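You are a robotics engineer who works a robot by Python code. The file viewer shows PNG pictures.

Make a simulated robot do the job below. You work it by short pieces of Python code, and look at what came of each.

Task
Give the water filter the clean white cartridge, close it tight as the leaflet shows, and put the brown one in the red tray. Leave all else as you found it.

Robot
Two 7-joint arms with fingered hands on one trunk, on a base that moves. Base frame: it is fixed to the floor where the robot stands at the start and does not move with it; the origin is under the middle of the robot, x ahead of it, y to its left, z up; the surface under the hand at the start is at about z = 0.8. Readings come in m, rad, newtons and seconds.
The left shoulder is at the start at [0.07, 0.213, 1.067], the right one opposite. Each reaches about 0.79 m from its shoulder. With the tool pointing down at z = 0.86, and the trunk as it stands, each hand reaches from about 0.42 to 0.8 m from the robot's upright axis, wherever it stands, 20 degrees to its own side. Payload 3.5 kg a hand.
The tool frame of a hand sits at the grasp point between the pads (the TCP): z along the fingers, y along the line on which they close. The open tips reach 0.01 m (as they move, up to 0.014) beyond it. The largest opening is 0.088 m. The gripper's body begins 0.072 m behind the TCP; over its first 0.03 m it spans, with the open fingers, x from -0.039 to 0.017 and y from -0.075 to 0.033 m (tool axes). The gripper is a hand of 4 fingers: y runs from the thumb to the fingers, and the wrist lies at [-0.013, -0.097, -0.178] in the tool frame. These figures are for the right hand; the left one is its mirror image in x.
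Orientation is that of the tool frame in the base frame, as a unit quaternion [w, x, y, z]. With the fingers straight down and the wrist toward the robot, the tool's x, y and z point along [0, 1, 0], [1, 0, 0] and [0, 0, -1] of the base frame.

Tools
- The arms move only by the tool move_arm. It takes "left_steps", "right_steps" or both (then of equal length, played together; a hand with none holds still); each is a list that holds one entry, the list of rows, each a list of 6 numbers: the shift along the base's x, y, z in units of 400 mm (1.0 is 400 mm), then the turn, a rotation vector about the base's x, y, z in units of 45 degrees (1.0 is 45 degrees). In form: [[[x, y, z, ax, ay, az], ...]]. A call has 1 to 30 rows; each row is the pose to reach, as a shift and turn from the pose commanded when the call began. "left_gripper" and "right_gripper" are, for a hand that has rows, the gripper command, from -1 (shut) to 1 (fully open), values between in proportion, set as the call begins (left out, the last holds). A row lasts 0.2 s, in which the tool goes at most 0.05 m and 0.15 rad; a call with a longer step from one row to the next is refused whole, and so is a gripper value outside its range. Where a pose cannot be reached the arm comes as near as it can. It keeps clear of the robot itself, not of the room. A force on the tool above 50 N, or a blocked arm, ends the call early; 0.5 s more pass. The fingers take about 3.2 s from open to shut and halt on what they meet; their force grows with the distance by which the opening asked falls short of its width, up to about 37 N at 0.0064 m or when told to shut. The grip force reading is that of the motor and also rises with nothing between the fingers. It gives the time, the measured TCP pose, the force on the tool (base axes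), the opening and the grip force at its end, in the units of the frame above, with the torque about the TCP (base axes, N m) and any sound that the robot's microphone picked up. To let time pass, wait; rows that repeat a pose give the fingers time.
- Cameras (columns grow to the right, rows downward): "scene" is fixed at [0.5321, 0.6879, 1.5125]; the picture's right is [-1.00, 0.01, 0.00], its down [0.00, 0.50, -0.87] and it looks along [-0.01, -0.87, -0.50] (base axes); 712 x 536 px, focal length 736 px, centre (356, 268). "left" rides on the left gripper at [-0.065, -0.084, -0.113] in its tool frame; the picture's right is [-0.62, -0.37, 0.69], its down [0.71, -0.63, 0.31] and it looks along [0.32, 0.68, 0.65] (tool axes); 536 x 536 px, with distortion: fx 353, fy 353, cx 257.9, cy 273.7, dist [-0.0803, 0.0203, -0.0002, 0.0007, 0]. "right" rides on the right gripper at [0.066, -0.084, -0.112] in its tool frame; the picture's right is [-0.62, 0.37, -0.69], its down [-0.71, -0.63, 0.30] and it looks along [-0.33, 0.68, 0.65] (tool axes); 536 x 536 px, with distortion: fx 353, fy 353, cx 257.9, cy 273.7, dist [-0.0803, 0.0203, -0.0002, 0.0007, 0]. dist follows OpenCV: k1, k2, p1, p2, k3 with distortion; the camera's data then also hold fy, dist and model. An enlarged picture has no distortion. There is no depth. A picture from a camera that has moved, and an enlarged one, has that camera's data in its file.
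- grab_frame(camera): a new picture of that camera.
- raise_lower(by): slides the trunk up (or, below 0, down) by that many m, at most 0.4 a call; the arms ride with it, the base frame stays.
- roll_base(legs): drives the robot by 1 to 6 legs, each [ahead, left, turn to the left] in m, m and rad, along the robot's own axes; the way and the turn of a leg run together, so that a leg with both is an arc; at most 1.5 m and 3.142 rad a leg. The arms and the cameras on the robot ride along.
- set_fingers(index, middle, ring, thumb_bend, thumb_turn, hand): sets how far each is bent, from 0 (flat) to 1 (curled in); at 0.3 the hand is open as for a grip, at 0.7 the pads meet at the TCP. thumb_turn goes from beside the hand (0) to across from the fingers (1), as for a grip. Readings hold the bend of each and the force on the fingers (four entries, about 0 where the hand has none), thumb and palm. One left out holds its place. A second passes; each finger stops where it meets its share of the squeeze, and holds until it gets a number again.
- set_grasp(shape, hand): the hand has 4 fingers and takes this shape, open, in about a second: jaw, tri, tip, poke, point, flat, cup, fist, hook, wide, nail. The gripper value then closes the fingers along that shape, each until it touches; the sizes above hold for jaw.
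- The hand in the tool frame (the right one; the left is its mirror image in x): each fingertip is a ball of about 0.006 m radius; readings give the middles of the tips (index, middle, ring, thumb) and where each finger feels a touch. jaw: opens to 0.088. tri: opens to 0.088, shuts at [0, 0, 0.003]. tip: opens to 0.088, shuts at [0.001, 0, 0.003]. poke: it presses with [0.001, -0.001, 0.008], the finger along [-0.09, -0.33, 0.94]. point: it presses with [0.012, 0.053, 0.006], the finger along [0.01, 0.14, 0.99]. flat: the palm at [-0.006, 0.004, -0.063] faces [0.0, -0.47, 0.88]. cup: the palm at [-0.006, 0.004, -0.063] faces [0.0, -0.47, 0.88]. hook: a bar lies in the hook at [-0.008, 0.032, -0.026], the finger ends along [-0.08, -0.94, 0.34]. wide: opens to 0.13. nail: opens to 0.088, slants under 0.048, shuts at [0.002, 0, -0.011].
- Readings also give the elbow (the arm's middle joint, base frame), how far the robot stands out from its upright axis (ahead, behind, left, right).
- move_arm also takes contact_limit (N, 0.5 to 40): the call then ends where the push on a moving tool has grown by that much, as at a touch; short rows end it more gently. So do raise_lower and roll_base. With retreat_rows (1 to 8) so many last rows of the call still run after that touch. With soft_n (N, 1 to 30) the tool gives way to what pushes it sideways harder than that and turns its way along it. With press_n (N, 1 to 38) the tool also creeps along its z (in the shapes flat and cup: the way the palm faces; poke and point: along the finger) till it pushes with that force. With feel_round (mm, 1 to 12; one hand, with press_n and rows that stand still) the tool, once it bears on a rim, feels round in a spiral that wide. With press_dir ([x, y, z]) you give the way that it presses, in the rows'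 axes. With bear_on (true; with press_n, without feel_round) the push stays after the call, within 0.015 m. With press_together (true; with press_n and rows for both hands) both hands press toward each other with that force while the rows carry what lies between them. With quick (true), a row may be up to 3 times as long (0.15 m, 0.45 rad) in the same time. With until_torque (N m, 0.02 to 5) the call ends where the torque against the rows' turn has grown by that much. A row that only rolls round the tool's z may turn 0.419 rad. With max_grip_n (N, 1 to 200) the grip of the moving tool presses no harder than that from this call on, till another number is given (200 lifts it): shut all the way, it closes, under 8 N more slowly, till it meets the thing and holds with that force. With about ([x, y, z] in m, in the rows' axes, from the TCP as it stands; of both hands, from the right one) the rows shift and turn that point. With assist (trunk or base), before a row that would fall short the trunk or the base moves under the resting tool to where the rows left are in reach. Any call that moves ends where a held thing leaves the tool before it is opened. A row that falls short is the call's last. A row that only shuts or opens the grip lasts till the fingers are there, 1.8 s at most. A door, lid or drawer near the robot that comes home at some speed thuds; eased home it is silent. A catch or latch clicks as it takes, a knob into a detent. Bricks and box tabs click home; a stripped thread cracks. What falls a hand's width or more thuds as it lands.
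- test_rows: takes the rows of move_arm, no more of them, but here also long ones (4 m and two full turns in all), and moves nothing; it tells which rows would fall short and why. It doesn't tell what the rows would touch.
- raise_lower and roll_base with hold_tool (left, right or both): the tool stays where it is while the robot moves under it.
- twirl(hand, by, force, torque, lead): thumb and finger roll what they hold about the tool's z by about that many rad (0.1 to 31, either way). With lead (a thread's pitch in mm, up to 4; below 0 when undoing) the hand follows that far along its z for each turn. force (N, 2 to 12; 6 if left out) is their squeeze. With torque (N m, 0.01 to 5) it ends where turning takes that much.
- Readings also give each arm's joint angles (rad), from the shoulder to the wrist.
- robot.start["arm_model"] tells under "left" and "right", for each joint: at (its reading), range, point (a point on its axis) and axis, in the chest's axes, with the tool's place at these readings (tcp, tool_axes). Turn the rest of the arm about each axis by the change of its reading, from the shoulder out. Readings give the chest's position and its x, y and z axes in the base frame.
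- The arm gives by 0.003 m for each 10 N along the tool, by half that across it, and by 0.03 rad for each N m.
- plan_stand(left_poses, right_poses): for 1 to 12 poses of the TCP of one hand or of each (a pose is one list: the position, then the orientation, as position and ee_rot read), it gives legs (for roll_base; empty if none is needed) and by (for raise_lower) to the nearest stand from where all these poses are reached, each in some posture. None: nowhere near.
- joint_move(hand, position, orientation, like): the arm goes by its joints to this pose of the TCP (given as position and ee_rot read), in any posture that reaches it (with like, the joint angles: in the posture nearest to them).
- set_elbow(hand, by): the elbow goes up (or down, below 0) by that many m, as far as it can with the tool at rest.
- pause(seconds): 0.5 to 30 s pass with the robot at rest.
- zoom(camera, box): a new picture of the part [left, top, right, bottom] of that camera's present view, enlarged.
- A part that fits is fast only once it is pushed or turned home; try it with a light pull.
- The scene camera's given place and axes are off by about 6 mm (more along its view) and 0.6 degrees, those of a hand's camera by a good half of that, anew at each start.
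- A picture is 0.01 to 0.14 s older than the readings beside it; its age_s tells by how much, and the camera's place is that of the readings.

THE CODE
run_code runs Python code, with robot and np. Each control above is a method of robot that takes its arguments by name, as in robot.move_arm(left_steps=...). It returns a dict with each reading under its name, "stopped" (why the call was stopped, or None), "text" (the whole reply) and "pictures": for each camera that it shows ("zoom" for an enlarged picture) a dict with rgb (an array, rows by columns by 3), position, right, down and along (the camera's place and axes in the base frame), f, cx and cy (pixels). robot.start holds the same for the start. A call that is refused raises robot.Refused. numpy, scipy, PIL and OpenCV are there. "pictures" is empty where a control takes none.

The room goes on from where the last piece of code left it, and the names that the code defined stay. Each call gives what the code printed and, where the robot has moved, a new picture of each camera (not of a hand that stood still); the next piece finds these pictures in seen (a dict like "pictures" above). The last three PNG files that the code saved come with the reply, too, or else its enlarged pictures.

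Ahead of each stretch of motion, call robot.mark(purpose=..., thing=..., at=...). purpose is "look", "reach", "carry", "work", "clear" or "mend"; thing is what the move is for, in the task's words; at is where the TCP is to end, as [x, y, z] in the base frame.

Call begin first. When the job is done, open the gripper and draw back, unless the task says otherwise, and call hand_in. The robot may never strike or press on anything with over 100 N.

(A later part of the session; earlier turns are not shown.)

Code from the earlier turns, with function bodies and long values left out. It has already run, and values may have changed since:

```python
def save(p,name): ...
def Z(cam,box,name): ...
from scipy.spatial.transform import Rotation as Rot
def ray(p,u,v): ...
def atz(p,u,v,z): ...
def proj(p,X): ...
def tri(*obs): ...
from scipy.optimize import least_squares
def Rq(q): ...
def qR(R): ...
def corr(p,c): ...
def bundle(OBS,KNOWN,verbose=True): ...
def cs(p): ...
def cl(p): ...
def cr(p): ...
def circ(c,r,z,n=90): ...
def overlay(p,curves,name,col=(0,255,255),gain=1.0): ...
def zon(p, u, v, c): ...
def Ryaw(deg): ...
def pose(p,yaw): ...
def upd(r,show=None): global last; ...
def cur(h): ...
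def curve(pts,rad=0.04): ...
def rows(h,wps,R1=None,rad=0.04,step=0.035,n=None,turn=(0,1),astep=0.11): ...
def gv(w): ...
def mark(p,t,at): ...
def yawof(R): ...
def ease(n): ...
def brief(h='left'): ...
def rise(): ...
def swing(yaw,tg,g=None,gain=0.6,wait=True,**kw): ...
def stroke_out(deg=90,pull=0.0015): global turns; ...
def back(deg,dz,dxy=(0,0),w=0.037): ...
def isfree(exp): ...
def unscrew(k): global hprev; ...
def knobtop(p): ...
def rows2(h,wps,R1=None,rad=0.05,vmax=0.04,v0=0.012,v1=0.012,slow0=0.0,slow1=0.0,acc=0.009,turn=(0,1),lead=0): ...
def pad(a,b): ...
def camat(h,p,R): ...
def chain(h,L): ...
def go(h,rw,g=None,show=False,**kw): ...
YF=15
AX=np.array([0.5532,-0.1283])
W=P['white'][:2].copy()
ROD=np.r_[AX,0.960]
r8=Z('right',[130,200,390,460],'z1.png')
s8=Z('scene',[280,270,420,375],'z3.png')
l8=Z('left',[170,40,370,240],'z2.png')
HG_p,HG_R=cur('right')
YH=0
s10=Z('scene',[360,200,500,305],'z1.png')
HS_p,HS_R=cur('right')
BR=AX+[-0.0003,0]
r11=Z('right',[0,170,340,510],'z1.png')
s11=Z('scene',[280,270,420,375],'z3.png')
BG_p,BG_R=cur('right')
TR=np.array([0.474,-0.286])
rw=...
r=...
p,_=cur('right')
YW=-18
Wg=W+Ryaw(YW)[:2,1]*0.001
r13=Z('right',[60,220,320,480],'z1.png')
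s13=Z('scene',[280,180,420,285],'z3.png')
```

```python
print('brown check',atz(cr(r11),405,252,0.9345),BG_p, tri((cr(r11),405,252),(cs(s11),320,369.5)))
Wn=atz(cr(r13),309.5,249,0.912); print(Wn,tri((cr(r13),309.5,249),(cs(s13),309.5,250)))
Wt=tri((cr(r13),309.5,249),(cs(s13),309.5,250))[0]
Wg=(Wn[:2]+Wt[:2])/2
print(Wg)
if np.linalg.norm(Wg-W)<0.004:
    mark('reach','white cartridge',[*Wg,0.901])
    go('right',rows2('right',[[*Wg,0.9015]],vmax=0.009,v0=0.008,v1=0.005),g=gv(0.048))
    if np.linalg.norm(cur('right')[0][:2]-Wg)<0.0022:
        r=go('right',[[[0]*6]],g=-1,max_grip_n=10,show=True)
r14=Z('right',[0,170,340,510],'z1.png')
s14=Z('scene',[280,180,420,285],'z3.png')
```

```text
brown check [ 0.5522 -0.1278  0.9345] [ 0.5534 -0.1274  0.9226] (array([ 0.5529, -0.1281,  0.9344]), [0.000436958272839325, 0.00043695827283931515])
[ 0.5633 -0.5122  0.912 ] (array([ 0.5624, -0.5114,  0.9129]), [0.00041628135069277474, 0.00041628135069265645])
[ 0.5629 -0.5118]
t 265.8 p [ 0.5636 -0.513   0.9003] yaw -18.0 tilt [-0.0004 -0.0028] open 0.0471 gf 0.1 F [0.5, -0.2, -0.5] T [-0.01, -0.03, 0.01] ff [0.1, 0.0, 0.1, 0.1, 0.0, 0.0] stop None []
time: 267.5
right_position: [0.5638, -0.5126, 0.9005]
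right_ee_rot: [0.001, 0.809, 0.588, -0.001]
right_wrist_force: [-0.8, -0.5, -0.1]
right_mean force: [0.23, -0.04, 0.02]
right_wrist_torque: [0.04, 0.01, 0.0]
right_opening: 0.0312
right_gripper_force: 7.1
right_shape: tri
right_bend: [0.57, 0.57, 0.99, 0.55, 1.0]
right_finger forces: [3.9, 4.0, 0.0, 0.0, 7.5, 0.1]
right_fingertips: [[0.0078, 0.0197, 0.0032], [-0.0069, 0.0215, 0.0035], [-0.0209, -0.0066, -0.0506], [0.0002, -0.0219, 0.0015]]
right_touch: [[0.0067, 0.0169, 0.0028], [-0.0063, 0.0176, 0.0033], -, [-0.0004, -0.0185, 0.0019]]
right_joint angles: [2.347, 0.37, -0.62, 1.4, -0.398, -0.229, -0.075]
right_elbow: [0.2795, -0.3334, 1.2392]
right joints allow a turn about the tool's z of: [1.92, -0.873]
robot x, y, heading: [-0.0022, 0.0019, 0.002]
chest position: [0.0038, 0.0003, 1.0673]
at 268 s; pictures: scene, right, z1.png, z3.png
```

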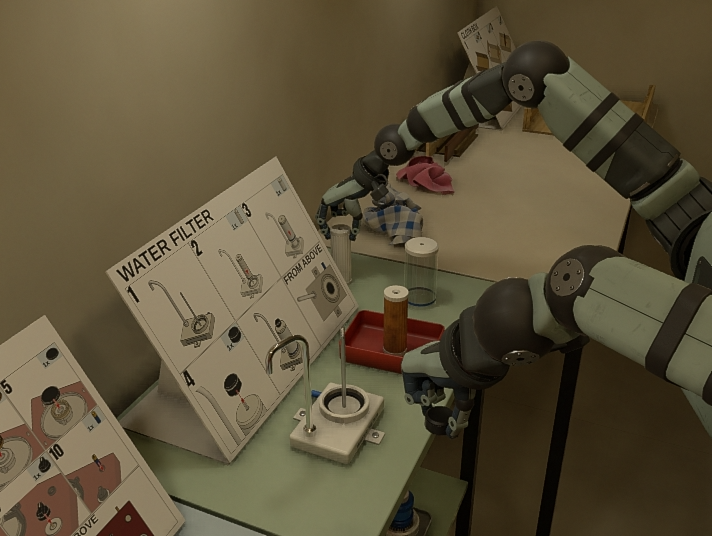

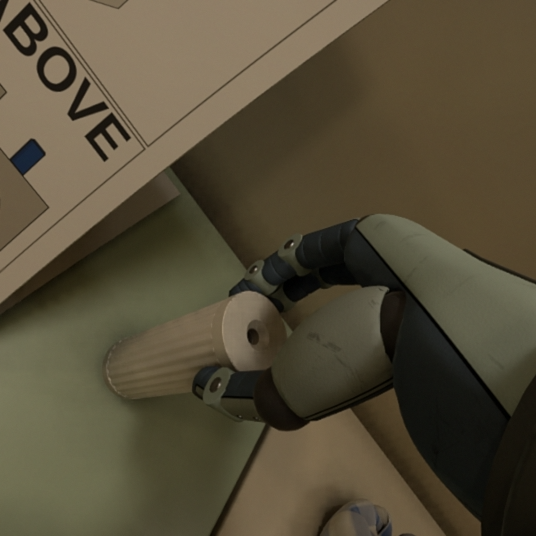

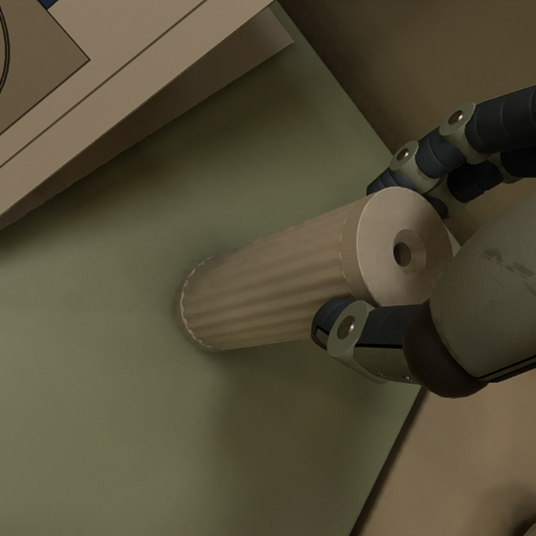

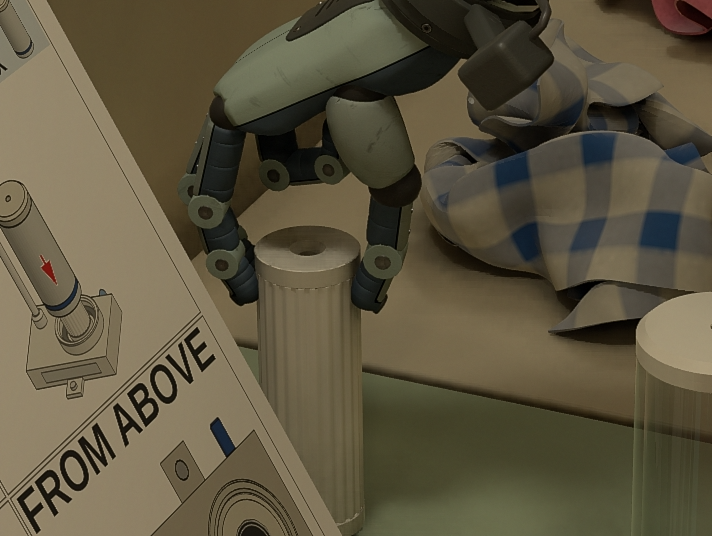

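```python
mark('carry','white cartridge (onto the rod)',[*AX,0.9226])
p,_=cur('right')
r=go('right',rows2('right',[[p[0],p[1],0.98],[0.50,-0.475,1.07],[*AX,1.10],[*AX,1.072]],Ryaw(YF),rad=[0.04,0.05,0.028],turn=(0.1,0.75),v1=0.008))
r15=Z('right',[0,170,340,510],'z1.png')
s15=Z('scene',[255,215,435,350],'z3.png')
l15=Z('left',[100,0,270,170],'z2.png')
```

```text
t 272.1 p [ 0.5527 -0.1292  1.0701] yaw 14.9 tilt [-0.0004  0.0028] open 0.0304 gf 6.7 F [-0.2, -0.7, -1.6] T [-0.01, 0.01, 0.03] ff [3.6, 3.2, 0.0, 0.1, 6.6, 0.1] stop None []
at 272 s; pictures: scene, right, z1.png, z3.png, z2.png
```

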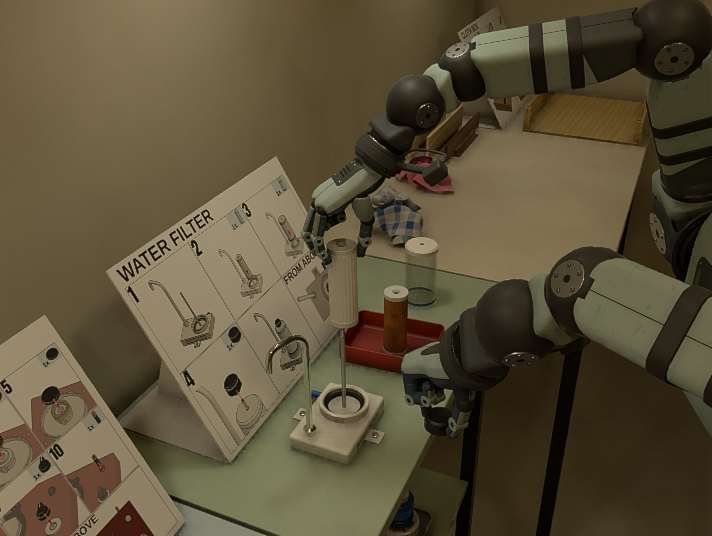

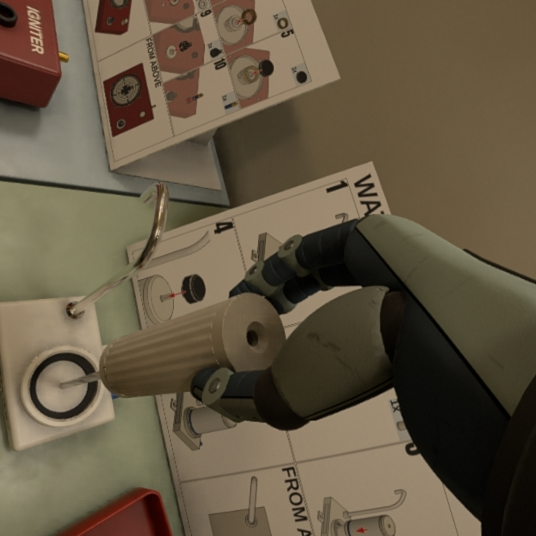

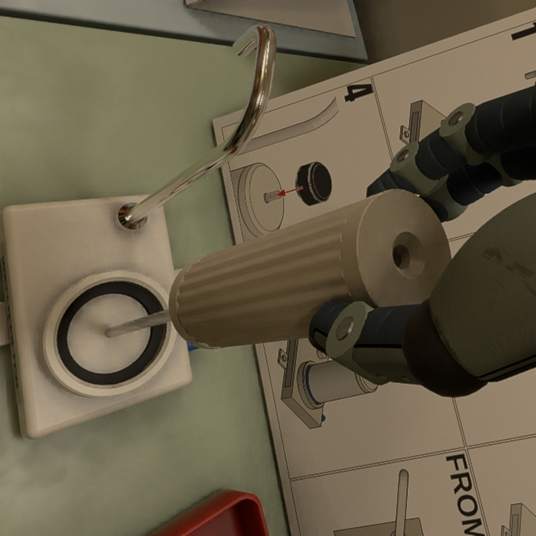

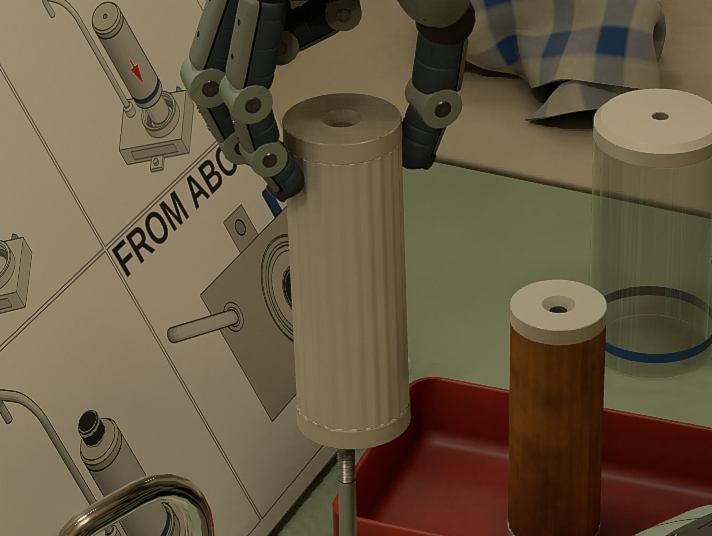

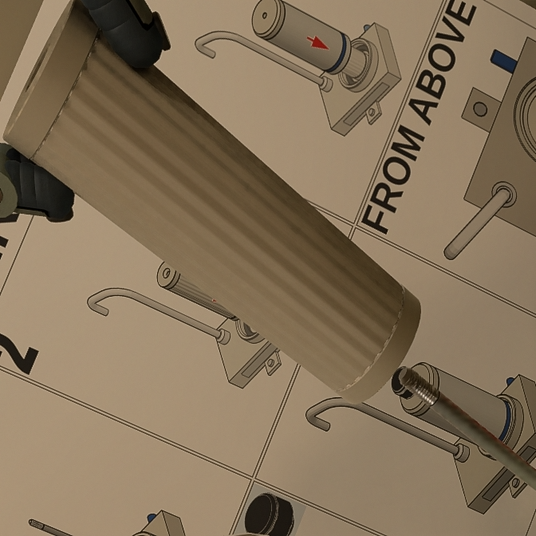

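```python
def fitc(obs,r,c0,fixz=None):
    def res(c):
        out=[]
        for p,pts in obs:
            uv=proj(p,circ(c[:2],r,c[2],1441))
            for q in pts:
                d=np.linalg.norm(uv-q,axis=1); i=min(np.argmin(d),len(uv)-2); t=uv[i+1]-uv[i]; t/=np.linalg.norm(t); e=np.array(q)-uv[i]
                out.append(t[0]*e[1]-t[1]*e[0])
        if fixz is not None: out.append((c[2]-fixz)/0.0005)
        return out
    o=least_squares(res,np.array(c0,float),x_scale=0.001,diff_step=1e-5); return o.x,np.round(o.fun,1)
print('rod in left',proj(cl(l15),np.array([ROD,np.r_[AX,0.90]])),'scene',proj(cs(s15),np.array([ROD,np.r_[AX,0.945]])),'right',proj(cr(r15),np.r_[AX,0.8225]))
cb,e=fitc([(cs(s15),[(298,424),(411,421),(354,449),(320,443),(390,442)]),(cl(l15),[(421,318),(389,382),(352,404)]),(cr(r15),[(169,303),(177,334),(177,275)])],0.019,[*AX,0.97]);print(cb,e)
ct,e=tri((cs(s15),342,118),(cr(r15),407,253));print(ct,e)
overlay(cl(l15),[circ(cb,.019,cb[2]),circ(ct,.019,ct[2]),np.linspace(ROD,np.r_[AX,.85],80)],'z1.png',gain=1.4)
overlay(cr(r15),[circ(cb,.019,cb[2]),circ(ct,.019,ct[2]),np.linspace(ROD,np.r_[AX,.8225],40)],'z2.png',gain=1.4)
```

```text
rod in left [[401.6281 372.4263]
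 [523.8004 470.6942]] scene [[346.2752 443.9618]
 [346.9769 480.4617]] right [[109.8986 332.1278]]
[ 0.5504 -0.1275  0.9712] [ 0.1  0.6 -0.9 -0.9 -0.2  0.3  0.8  1.2 -1.2  0.5  0.3]
[ 0.5526 -0.1309  1.0831] [7.040890542654082e-05, 7.040890542630241e-05]
at 272 s; pictures: z1.png, z2.png
```

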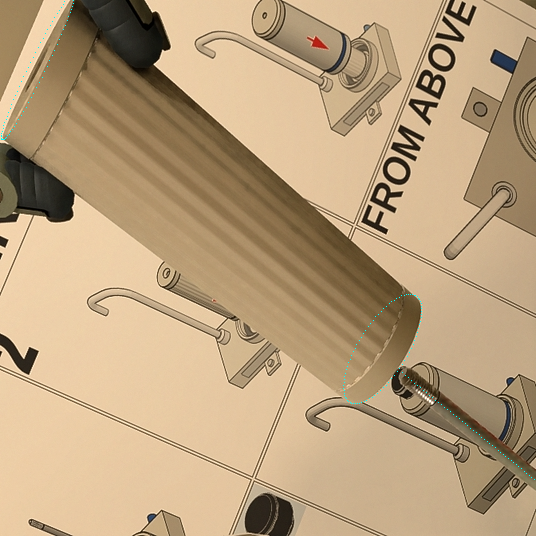

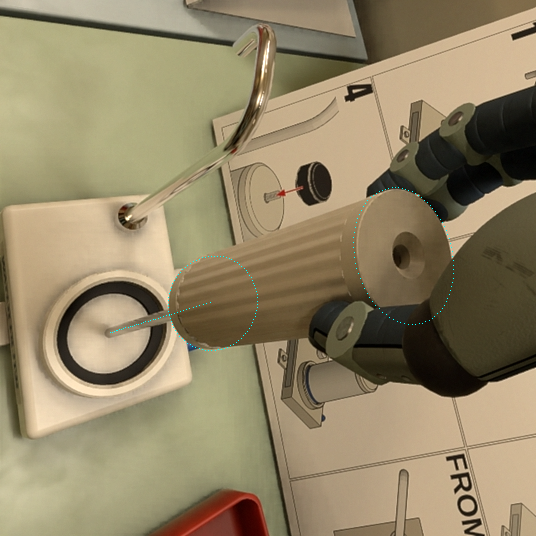

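```python
AXR=np.array([0.5532,-0.1281])
def align_rows(h,cb,ct,zs,nal=2,gain=1.0):
    p,R=cur(h); a=(ct-cb)/np.linalg.norm(ct-cb); rv=np.cross(a,[0,0,1.])*gain
    b2=p+Rot.from_rotvec(rv).apply(cb-p); d=AXR-b2[:2]
    print('turn',rv,'shift',d)
    return [[list(np.r_[d*min(1,(i+1)/nal),z]/0.4)+list(rv*min(1,(i+1)/nal)/(np.pi/4)) for i,z in enumerate(zs)]]
p,_=cur('right')
zs=np.r_[-0.002,-0.005,-0.008,-0.012,np.linspace(-0.016,0.919-p[2],26)]
mark('carry','white cartridge (slide down the rod)',[*AX,0.9226])
r=go('right',align_rows('right',cb,ct,zs,gain=0.9),contact_limit=4)
r16=Z('right',[0,170,340,510],'z1.png')
s16=Z('scene',[250,280,450,430],'z3.png')
```

```text
turn [-0.0271 -0.0176  0.    ] shift [0.0011 0.0021]
t 279.1 p [ 0.5526 -0.1276  0.922 ] yaw 15.1 tilt [ 0.0146 -0.0237] open 0.0304 gf 8.5 F [-0.5, 1.1, 2.8] T [-0.03, 0.02, -0.02] ff [3.7, 4.4, 0.0, 0.1, 7.5, 0.0] stop None []
at 279 s; pictures: scene, right, z1.png, z3.png
```

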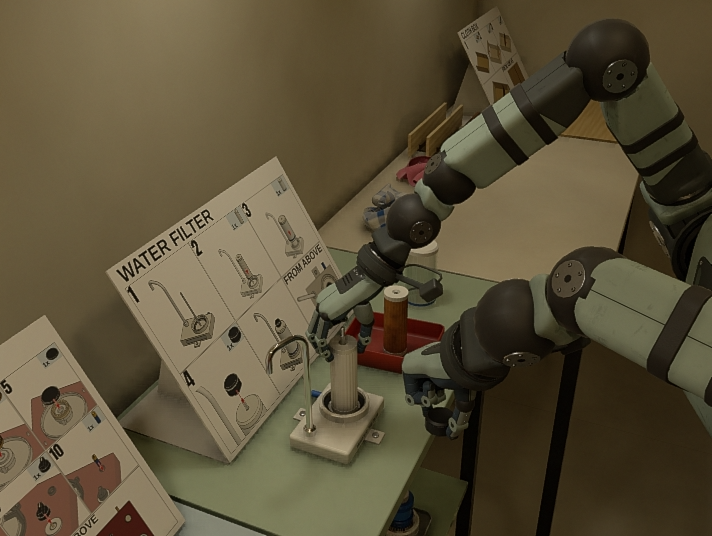

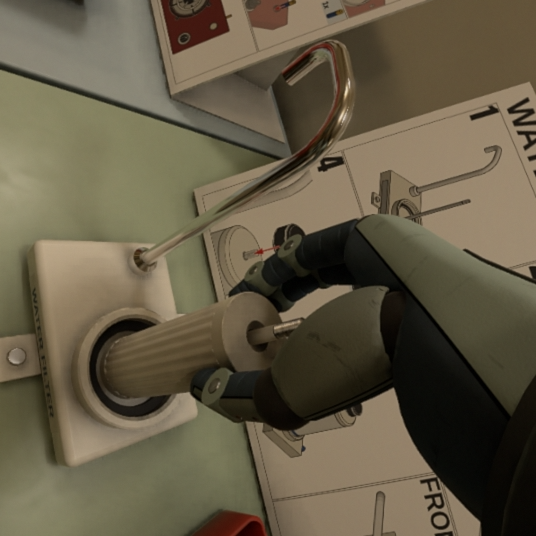

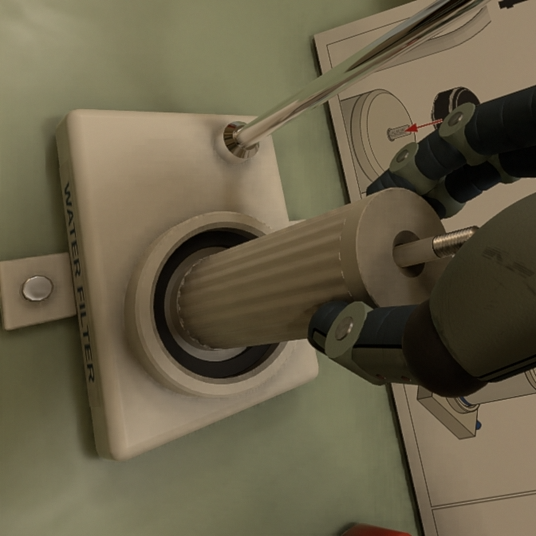

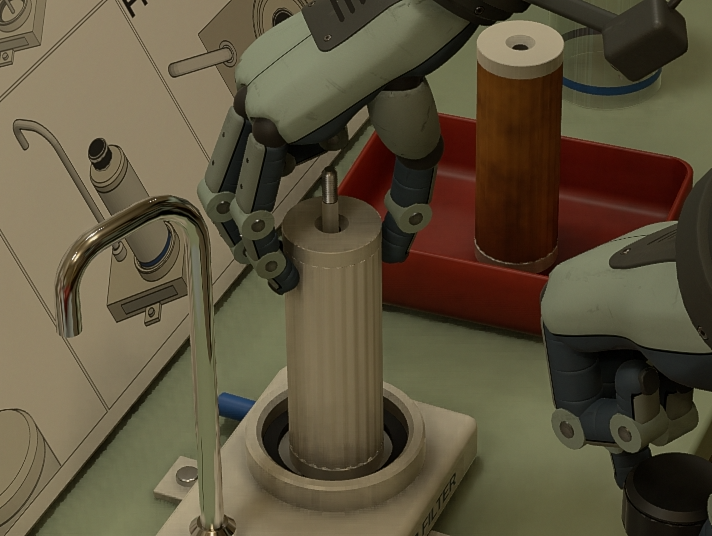

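```python
print('white top',zon(cs(s16),332,223,AXR))
print('housing top',atz(cs(s15),660,116,0.9195),atz(cs(s10),315,223,0.9195),HS_p)
p,_=cur('right')
mark('clear','white cartridge',p)
go('right',[[[0]*6]],g=gv(0.050))
Hg=HS_p[:2]+[0.0006,0]
mark('reach','housing',[*Hg,0.907])
go('right',rows2('right',[[p[0],p[1],1.02],[*Hg,0.99],[*Hg,0.94]],Ryaw(YH),rad=0.045,turn=(0.12,0.8)),g=gv(0.076))
go('right',rows2('right',[[*Hg,0.908]],Ryaw(YH),vmax=0.009,v0=0.008,v1=0.005),g=gv(0.068))
if np.linalg.norm(cur('right')[0][:2]-Hg)<0.0025:
    r=go('right',[[[0]*6]],g=-1,max_grip_n=14,show=True)
r17=Z('right',[0,170,340,510],'z1.png')
s17=Z('scene',[290,210,530,430],'z3.png')
```

```text
white top (np.float64(0.9350350855838193), np.float64(0.0005551356573046197))
housing top [ 0.421  -0.4379  0.9195] [ 0.4208 -0.4394  0.9195] [ 0.4207 -0.4404  0.9072]
t 280.6 p [ 0.553  -0.1267  0.9212] yaw 15.0 tilt [ 0.0133 -0.0254] open 0.0506 gf 0.0 F [0.11, 0.39, 1.07] T [-0.01, 0.02, -0.01] ff [0.0, 0.1, 0.0, 0.0, 0.0, 0.0] stop None []
t 284.4 p [ 0.4234 -0.4386  0.9393] yaw 0.0 tilt [ 0.0014 -0.0014] open 0.0768 gf 0.1 F [0.9, 0.2, 0.3] T [0.03, -0.03, 0.01] ff [0.0, 0.0, 0.1, 0.1, 0.0, 0.1] stop None []
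t 285.7 p [ 0.4205 -0.4405  0.9086] yaw 0.0 tilt [ 0.0014 -0.0014] open 0.0662 gf 0.1 F [0.7, 0.1, 0.6] T [0.02, 0.01, 0.01] ff [0.0, 0.1, 0.1, 0.0, 0.1, 0.1] stop None []
time: 287.2
right_position: [0.4204, -0.4401, 0.9077]
right_ee_rot: [0.001, 0.707, 0.707, 0.0]
right_wrist_force: [0.7, -0.6, 0.0]
right_mean force: [-0.17, -0.03, -0.05]
right_wrist_torque: [0.01, 0.04, 0.0]
right_opening: 0.0493
right_gripper_force: 14.0
right_shape: tri
right_bend: [0.46, 0.46, 0.98, 0.49, 1.0]
right_finger forces: [6.6, 6.4, 0.0, 0.0, 12.8, 0.0]
right_fingertips: [[0.0075, 0.0332, 0.003], [-0.0064, 0.032, 0.0031], [-0.0213, -0.0058, -0.0502], [0.0005, -0.0305, 0.0024]]
right_touch: [[0.0065, 0.0289, 0.0034], [-0.0055, 0.0289, 0.0028], -, [0.0012, -0.0279, 0.0014]]
right_joint angles: [2.599, 0.216, -0.958, 2.054, -0.796, -0.04, -0.597]
right_elbow: [0.2297, -0.3, 1.3011]
right joints allow a turn about the tool's z of: [4.538, -1.745]
robot x, y, heading: [-0.0022, 0.0019, 0.002]
chest position: [0.0036, -0.0009, 1.0665]
at 287 s; pictures: scene, right, z1.png, z3.png
```

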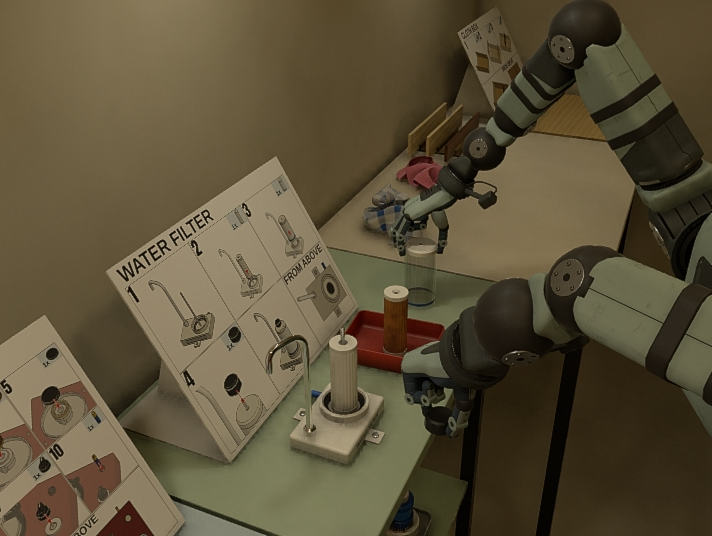

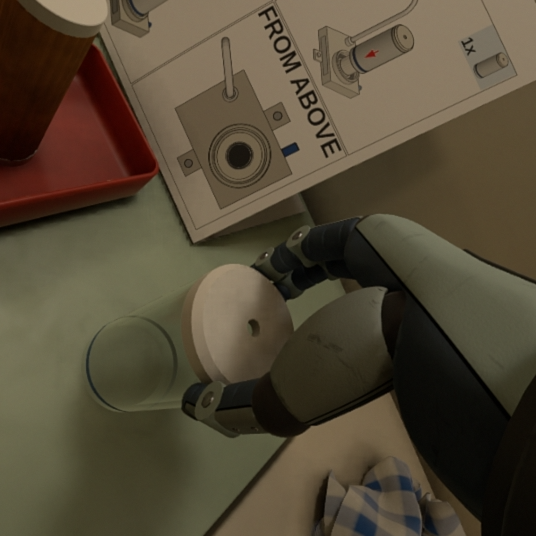

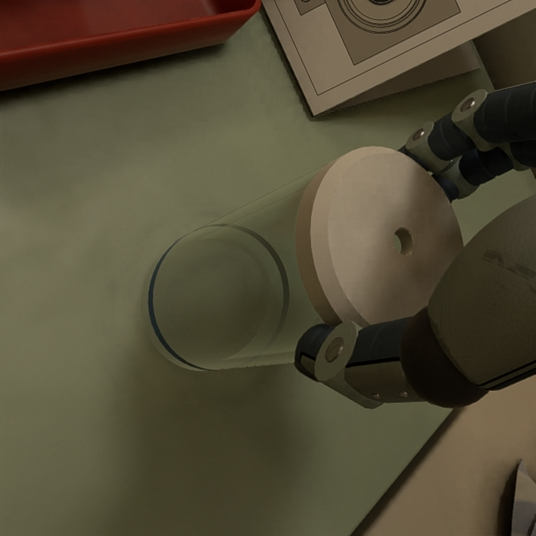

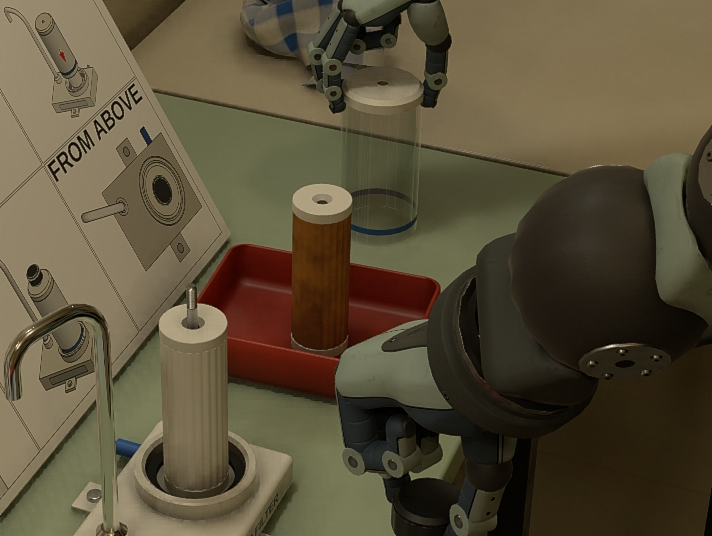

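```python
mark('carry','housing (back over the white cartridge)',[*AX,0.9335])
p,_=cur('right')
r=go('right',rows2('right',[[p[0],p[1],1.06],[*AX,1.108],[*AX,1.056]],Ryaw(YF),rad=[0.06,0.028],turn=(0.15,0.7),v1=0.008))
r18=Z('right',[50,220,310,480],'z1.png')
s18=Z('scene',[245,215,445,365],'z3.png')
l18=Z('left',[100,0,290,190],'z2.png')
```

```text
t 291.5 p [ 0.5545 -0.1313  1.055 ] yaw 15.1 tilt [-0.0007  0.0056] open 0.0496 gf 14.0 F [0.2, 0.6, -0.4] T [-0.01, 0.05, 0.01] ff [6.6, 6.3, 0.0, 0.0, 12.9, 0.0] stop None []
at 292 s; pictures: scene, right, z1.png, z3.png, z2.png
```

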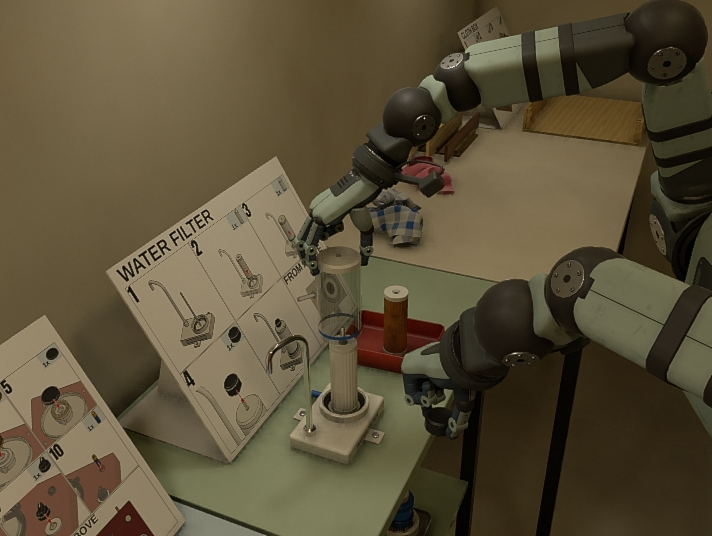

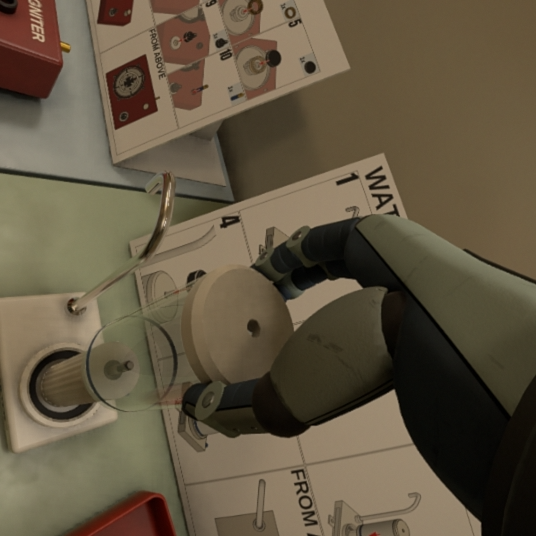

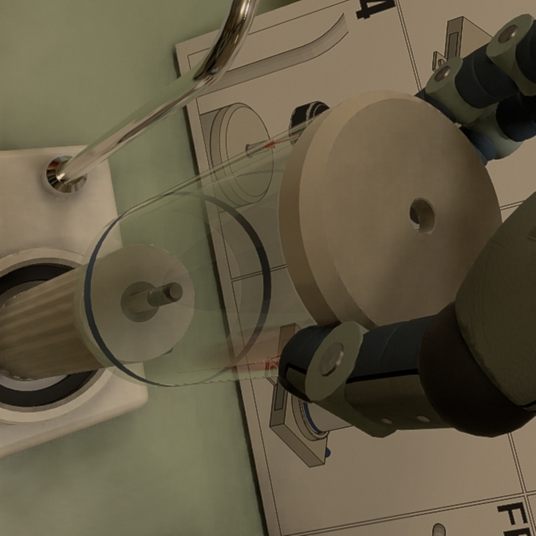

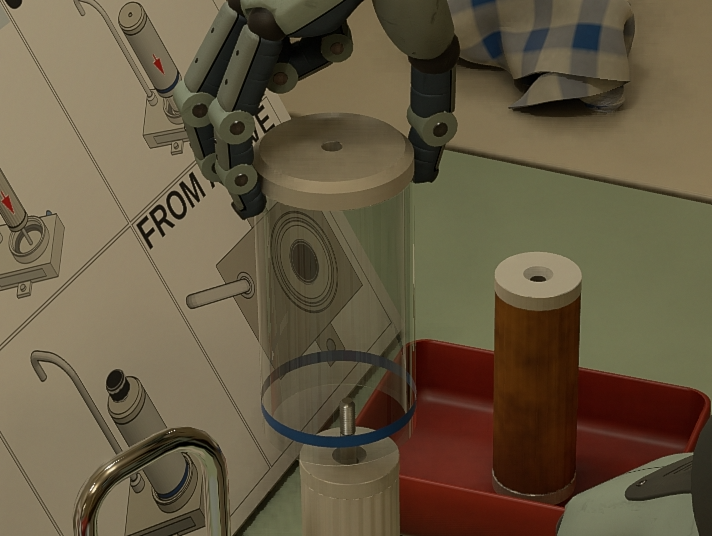

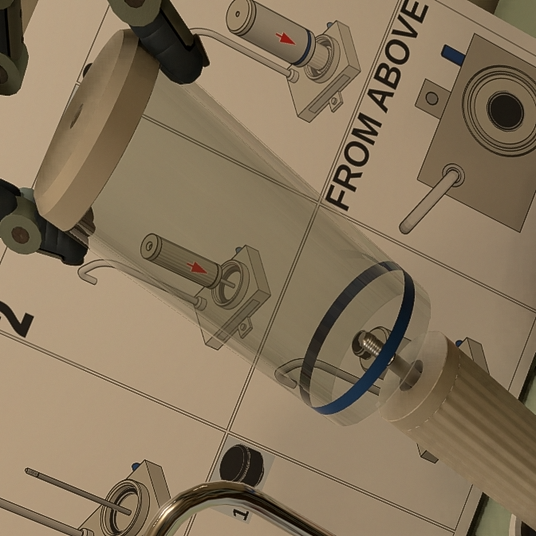

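```python
ct,e=tri((cs(s18),332,146),(cr(r18),422,215.5),(cl(l18),75,113));print(ct,e, tri((cs(s18),332,146),(cr(r18),422,215.5)))
def fitbox(obs,r,hh,c0):
    def res(c):
        out=[]
        for p,b in obs:
            uv=proj(p,np.r_[circ(c,r,c[2]-hh,361),circ(c,r,c[2]+hh,361)])
            out+=list(np.r_[uv.min(0),uv.max(0)]-b)
        return out
    o=least_squares(res,np.array(c0,float),x_scale=0.001,diff_step=1e-5); return o.x,np.round(o.fun,1)
cb,e=fitbox([(cs(s18),[261.5,350,416,447]),(cl(l18),[299,260.5,415.5,415]),(cr(r18),[83,190,272,386])],0.0293,0.0022,[*AX,0.96]);print(cb,e)
print('rod',tri((cs(s18),347.5,401.5),(cr(r18),175,291),(cl(l18),364,337)))
# the lid's hole in the tool frame at the first grip and now
def intool(X,p,R): return R.T@(X-p)
p,R=cur('right')
print(intool(atz(cr(r8),260.5,265,0.9455),HG_p,HG_R),atz(cr(r8),260.5,265,0.9455),intool(ct,p,R))
```

```text
[ 0.5567 -0.1299  1.0688] [0.0009088860108851664, 0.00037561279503922363, 0.0008339496703431009] (array([ 0.5572, -0.1299,  1.0682]), [0.0004669477426330945, 0.0004669477426330008])
[ 0.5566 -0.1287  0.9617] [-1.8 -2.5  0.4 -1.2 -0.2  1.9 -1.2  1.9 -1.1  1.4 -1.3  1.3]
rod (array([ 0.5533, -0.1286,  0.9598]), [0.0006844900328350897, 0.0006967947792132201, 0.0007141007207979982])
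[ 0.0008  0.0007 -0.0124] [ 0.5532 -0.1269  0.9455] [ 0.0009  0.0025 -0.0138]
at 292 s; pictures: none, as the robot has not moved
```

```python
ct=np.array([0.5569,-0.1299,1.0685]); AXR=np.array([0.5532,-0.1283])
p,_=cur('right')
zs=np.r_[-0.003,-0.008,-0.016,-0.028,-0.042,-0.056,-0.069,-0.079,-0.086,-0.090]
mark('carry','housing (down over the cartridge)',[*AX,0.9335])
r=go('right',align_rows('right',cb,ct,zs,gain=0.6))
r19=Z('right',[130,200,390,460],'z1.png')
s19=Z('scene',[280,270,420,375],'z3.png')
l19=Z('left',[170,40,370,240],'z2.png')
```

```text
turn [-0.0069 -0.0017  0.    ] shift [-0.0036  0.001 ]
t 294.0 p [ 0.5512 -0.1301  0.9669] yaw 15.0 tilt [-0.0024 -0.0032] open 0.0496 gf 13.9 F [0.6, 0.4, -0.8] T [0.01, 0.04, 0.0] ff [6.6, 6.4, 0.0, 0.0, 12.8, 0.1] stop None []
at 294 s; pictures: scene, right, z1.png, z3.png, z2.png
```

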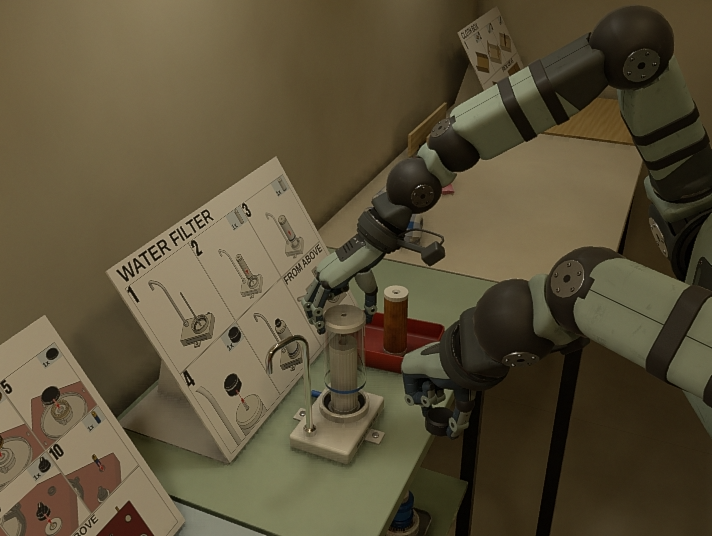

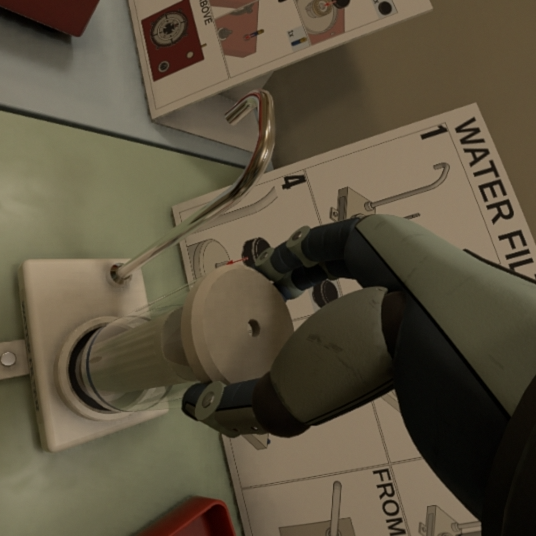

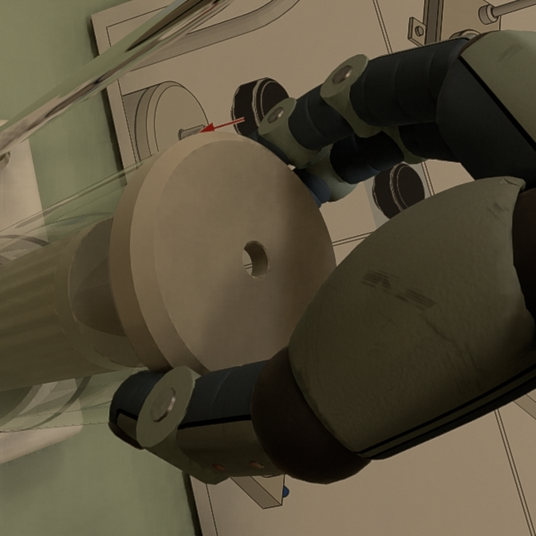

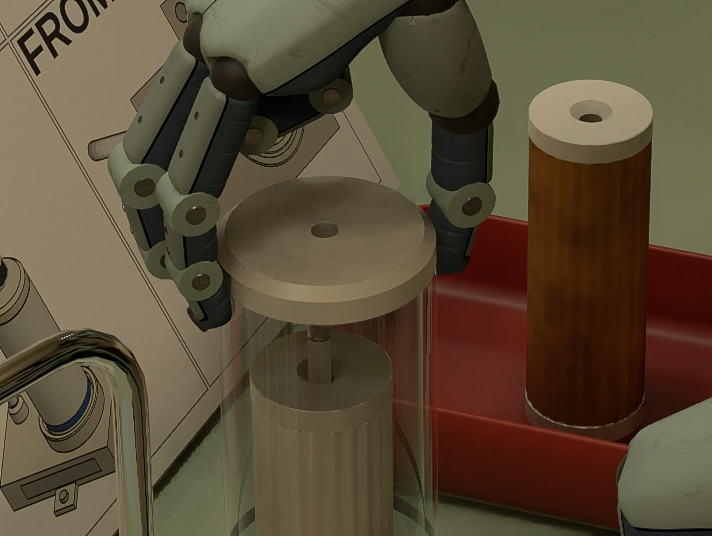

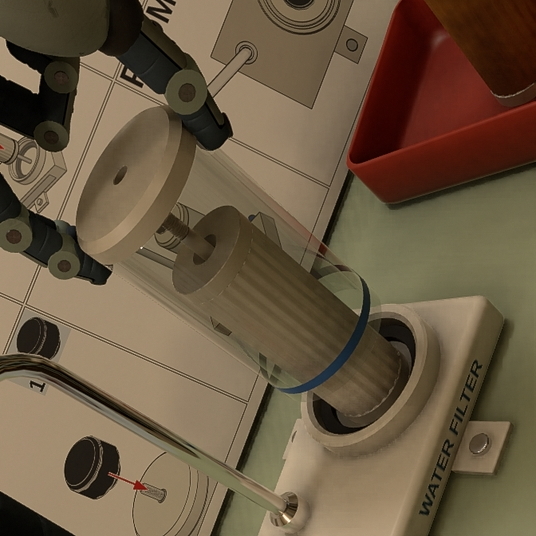

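```python
now=tri((cs(s19),323.5,230),(cr(r19),256,260));print(now,tri((cs(s19),323.5,230),(cr(r19),256,260),(cl(l19),121,175)))
was=tri((cs(s8),318,338.5),(cr(r8),260.5,265));print(was,tri((cs(s8),318,338.5),(cr(r8),260.5,265),(cl(l8),184,234)))
print('rod',tri((cs(s8),317.5,292),(cr(r8),312,254)),tri((cs(s8),317.5,292),(cr(r8),312,254),(cl(l8),160,213)))
s19b=Z('scene',[290,350,400,432],'z1.png')
```

```text
(array([ 0.5516, -0.1286,  0.9791]), [0.00018858299370170875, 0.00018858299370185704]) (array([ 0.5512, -0.1288,  0.9794]), [0.0005664238577158599, 0.00033055883753467096, 0.000754371558149366])
(array([ 0.5533, -0.127 ,  0.9455]), [0.00016124480129493487, 0.00016124480129485816]) (array([ 0.5532, -0.1271,  0.9457]), [0.00024692103819489336, 0.00027578813844772487, 0.00037071512173752466])
rod (array([ 0.5532, -0.1277,  0.9597]), [0.000274128545630418, 0.0002741285456303585]) (array([ 0.5532, -0.128 ,  0.9591]), [0.0006606429180620334, 0.00039579024219810335, 0.0007923322501935391])
at 294 s; pictures: z1.png
```

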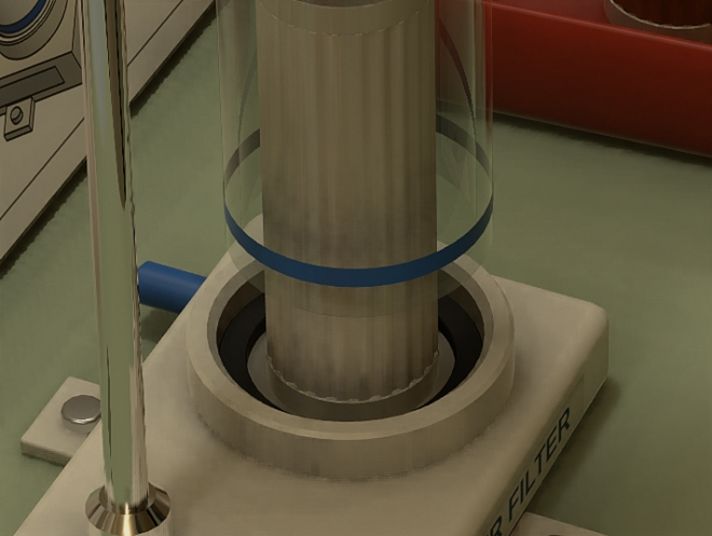

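```python
d=np.array([0.0014,0.0008])
zs=np.linspace(0,-0.037,14)[1:]
rw=[[list(np.r_[d*min(1,(i+1)/2),z]/0.4)+[0,0,0] for i,z in enumerate(zs)]]
mark('carry','housing (seat on the base)',[*AX,0.9335])
r=go('right',rw,contact_limit=5)
r20=Z('right',[130,200,390,460],'z1.png')
s20=Z('scene',[280,270,420,375],'z3.png')
s20b=Z('scene',[280,385,400,475],'z2.png')
```

```text
t 296.9 p [ 0.5519 -0.1288  0.9411] yaw 15.0 tilt [-0.0024 -0.0032] open 0.0491 gf 13.9 F [-0.5, -2.3, 0.7] T [0.02, 0.05, 0.0] ff [6.8, 6.9, 0.0, 0.0, 13.5, 0.1] stop stopped in row 12 (right hand): the force on the tool changed by as much as was asked; the commanded pose now lies on the row's line, as far along as the tool got []
  >> stopped in row 12 (right hand): the force on the tool changed by as much as was asked; the commanded pose now lies on the row's line, as far along as the tool got
at 297 s; pictures: scene, right, z1.png, z3.png, z2.png
```

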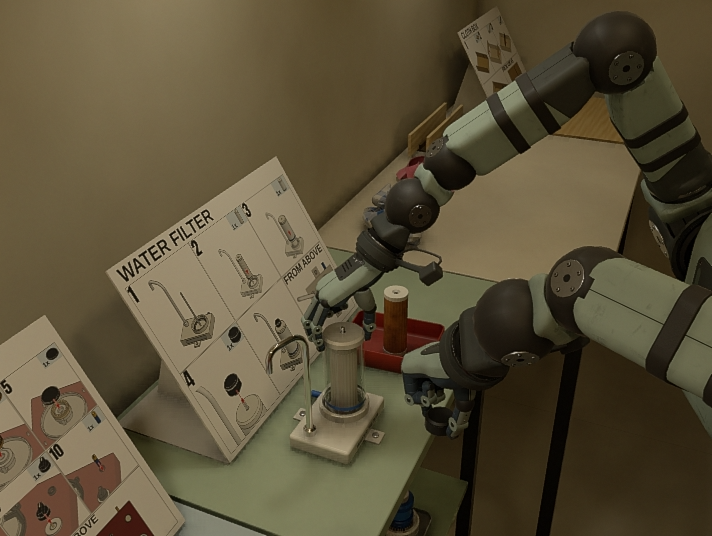

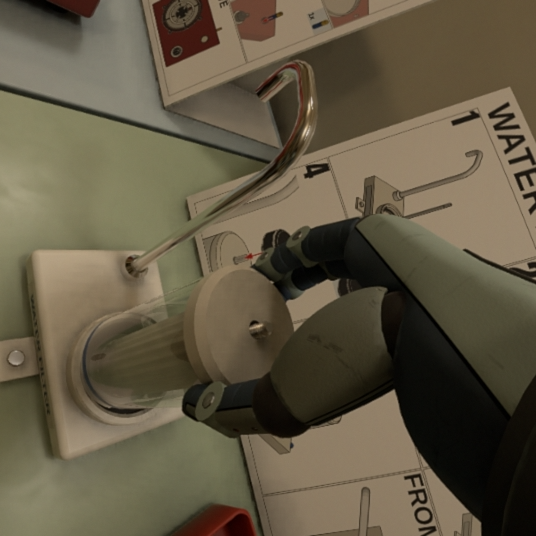

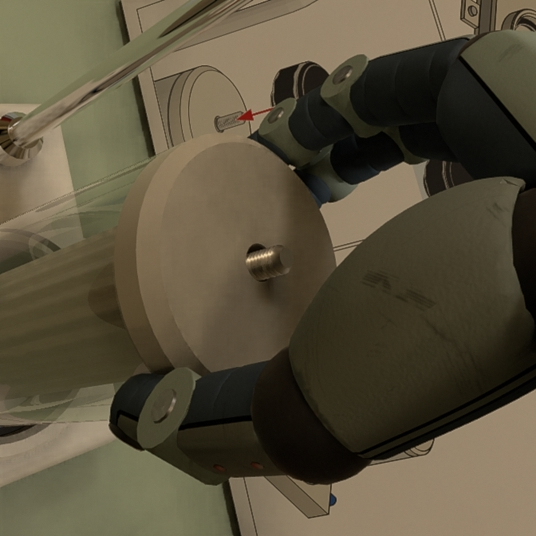

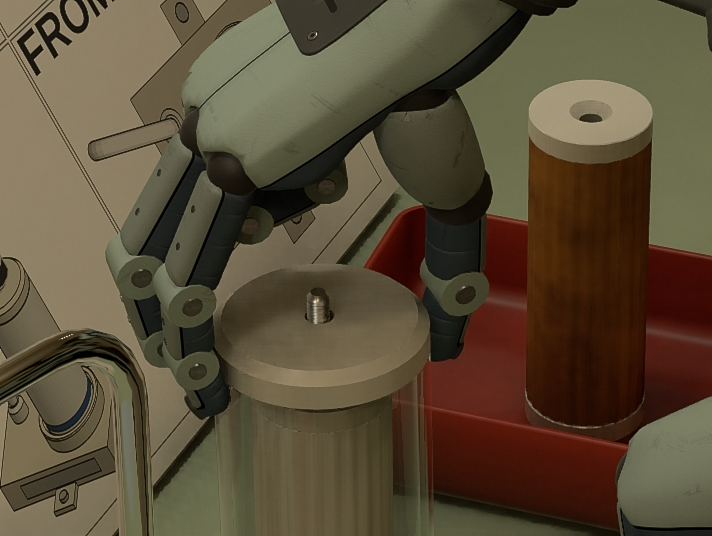

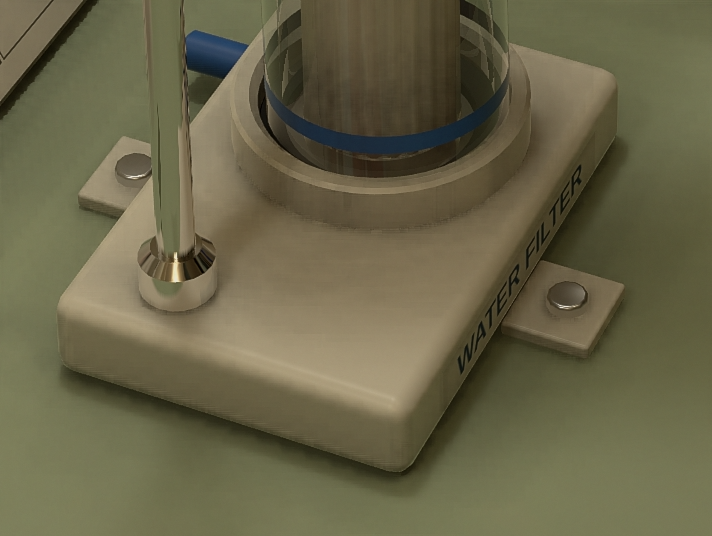

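```python
l20=Z('left',[255,135,355,235],'z1.png')
r20b=Z('right',[50,290,200,440],'z2.png')
cring=AXR
overlay(cl(l20),[circ(AXR,.0293,.8445),circ(AXR,.0355,.833)],'z1.png',gain=1.5)
overlay(cr(r20b),[circ(AXR,.0293,.8445),circ(AXR,.0355,.833)],'z2.png',gain=1.5)
overlay(cs(s20b),[circ(AXR,.0293,.8445),circ(AXR,.0355,.833)],'z3.png',gain=1.5)
```

```text
at 297 s; pictures: z1.png, z2.png, z3.png
```

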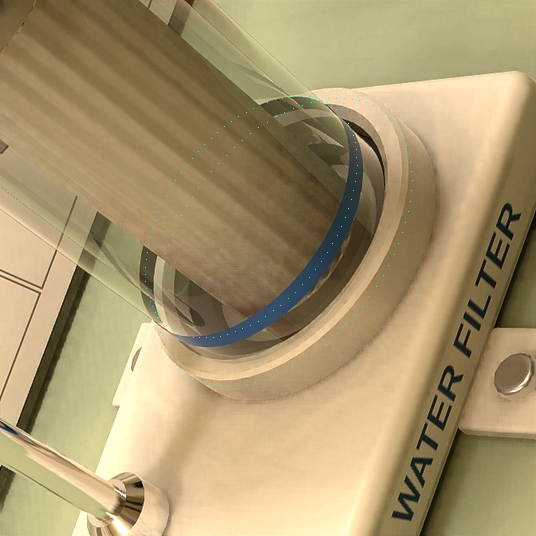

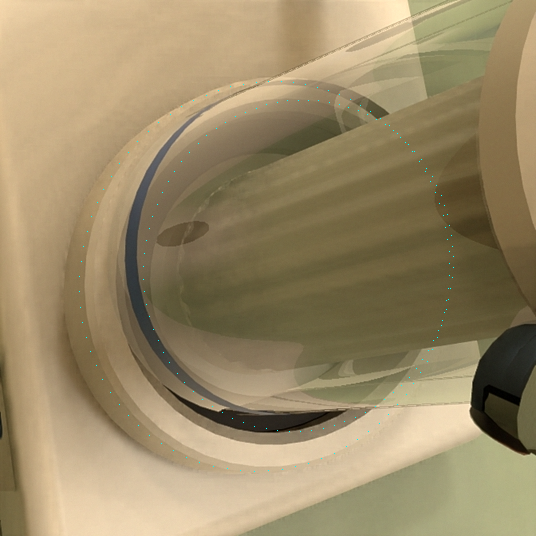

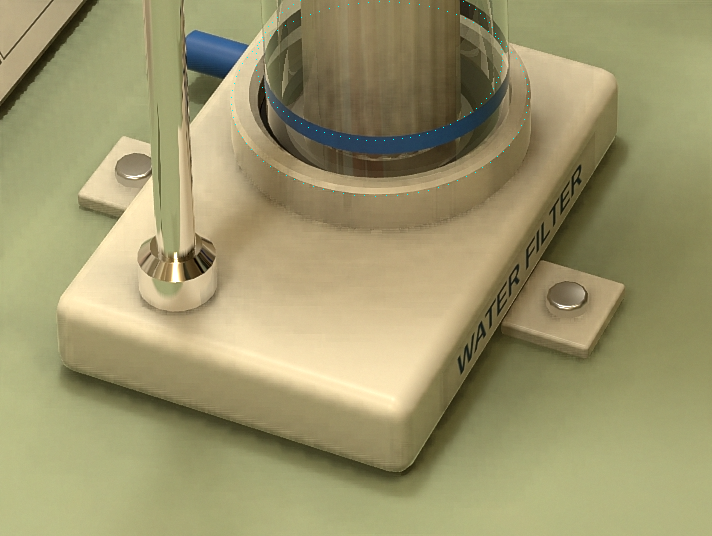

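```python
d=np.array([0.0003,-0.0009]); rv=np.array([-0.018,-0.015,0])
zs=[0.0003,0,-0.001,-0.003,-0.005,-0.007,-0.0085,-0.010]
rw=[[list(np.r_[d*min(1,(i+1)/2),z]/0.4)+list(rv*min(1,(i+1)/2)/(np.pi/4)) for i,z in enumerate(zs)]]
mark('carry','housing (seat on the base)',[*AX,0.9335])
r=go('right',rw,contact_limit=5)
r21=Z('right',[50,290,200,440],'z1.png')
s21=Z('scene',[280,270,420,375],'z3.png')
s21b=Z('scene',[280,385,400,475],'z2.png')
```

```text
t 298.6 p [ 0.5518 -0.1293  0.941 ] yaw 15.0 tilt [ 0.0142 -0.021 ] open 0.0491 gf 13.5 F [-0.4, -1.2, 2.0] T [0.02, 0.07, 0.03] ff [7.0, 6.6, 0.0, 0.1, 13.2, 0.0] stop stopped in row 6 (right hand): the force on the tool changed by as much as was asked; the commanded pose now lies on the row's line, as far along as the tool got []
  >> stopped in row 6 (right hand): the force on the tool changed by as much as was asked; the commanded pose now lies on the row's line, as far along as the tool got
at 299 s; pictures: scene, z1.png, z3.png, z2.png
```

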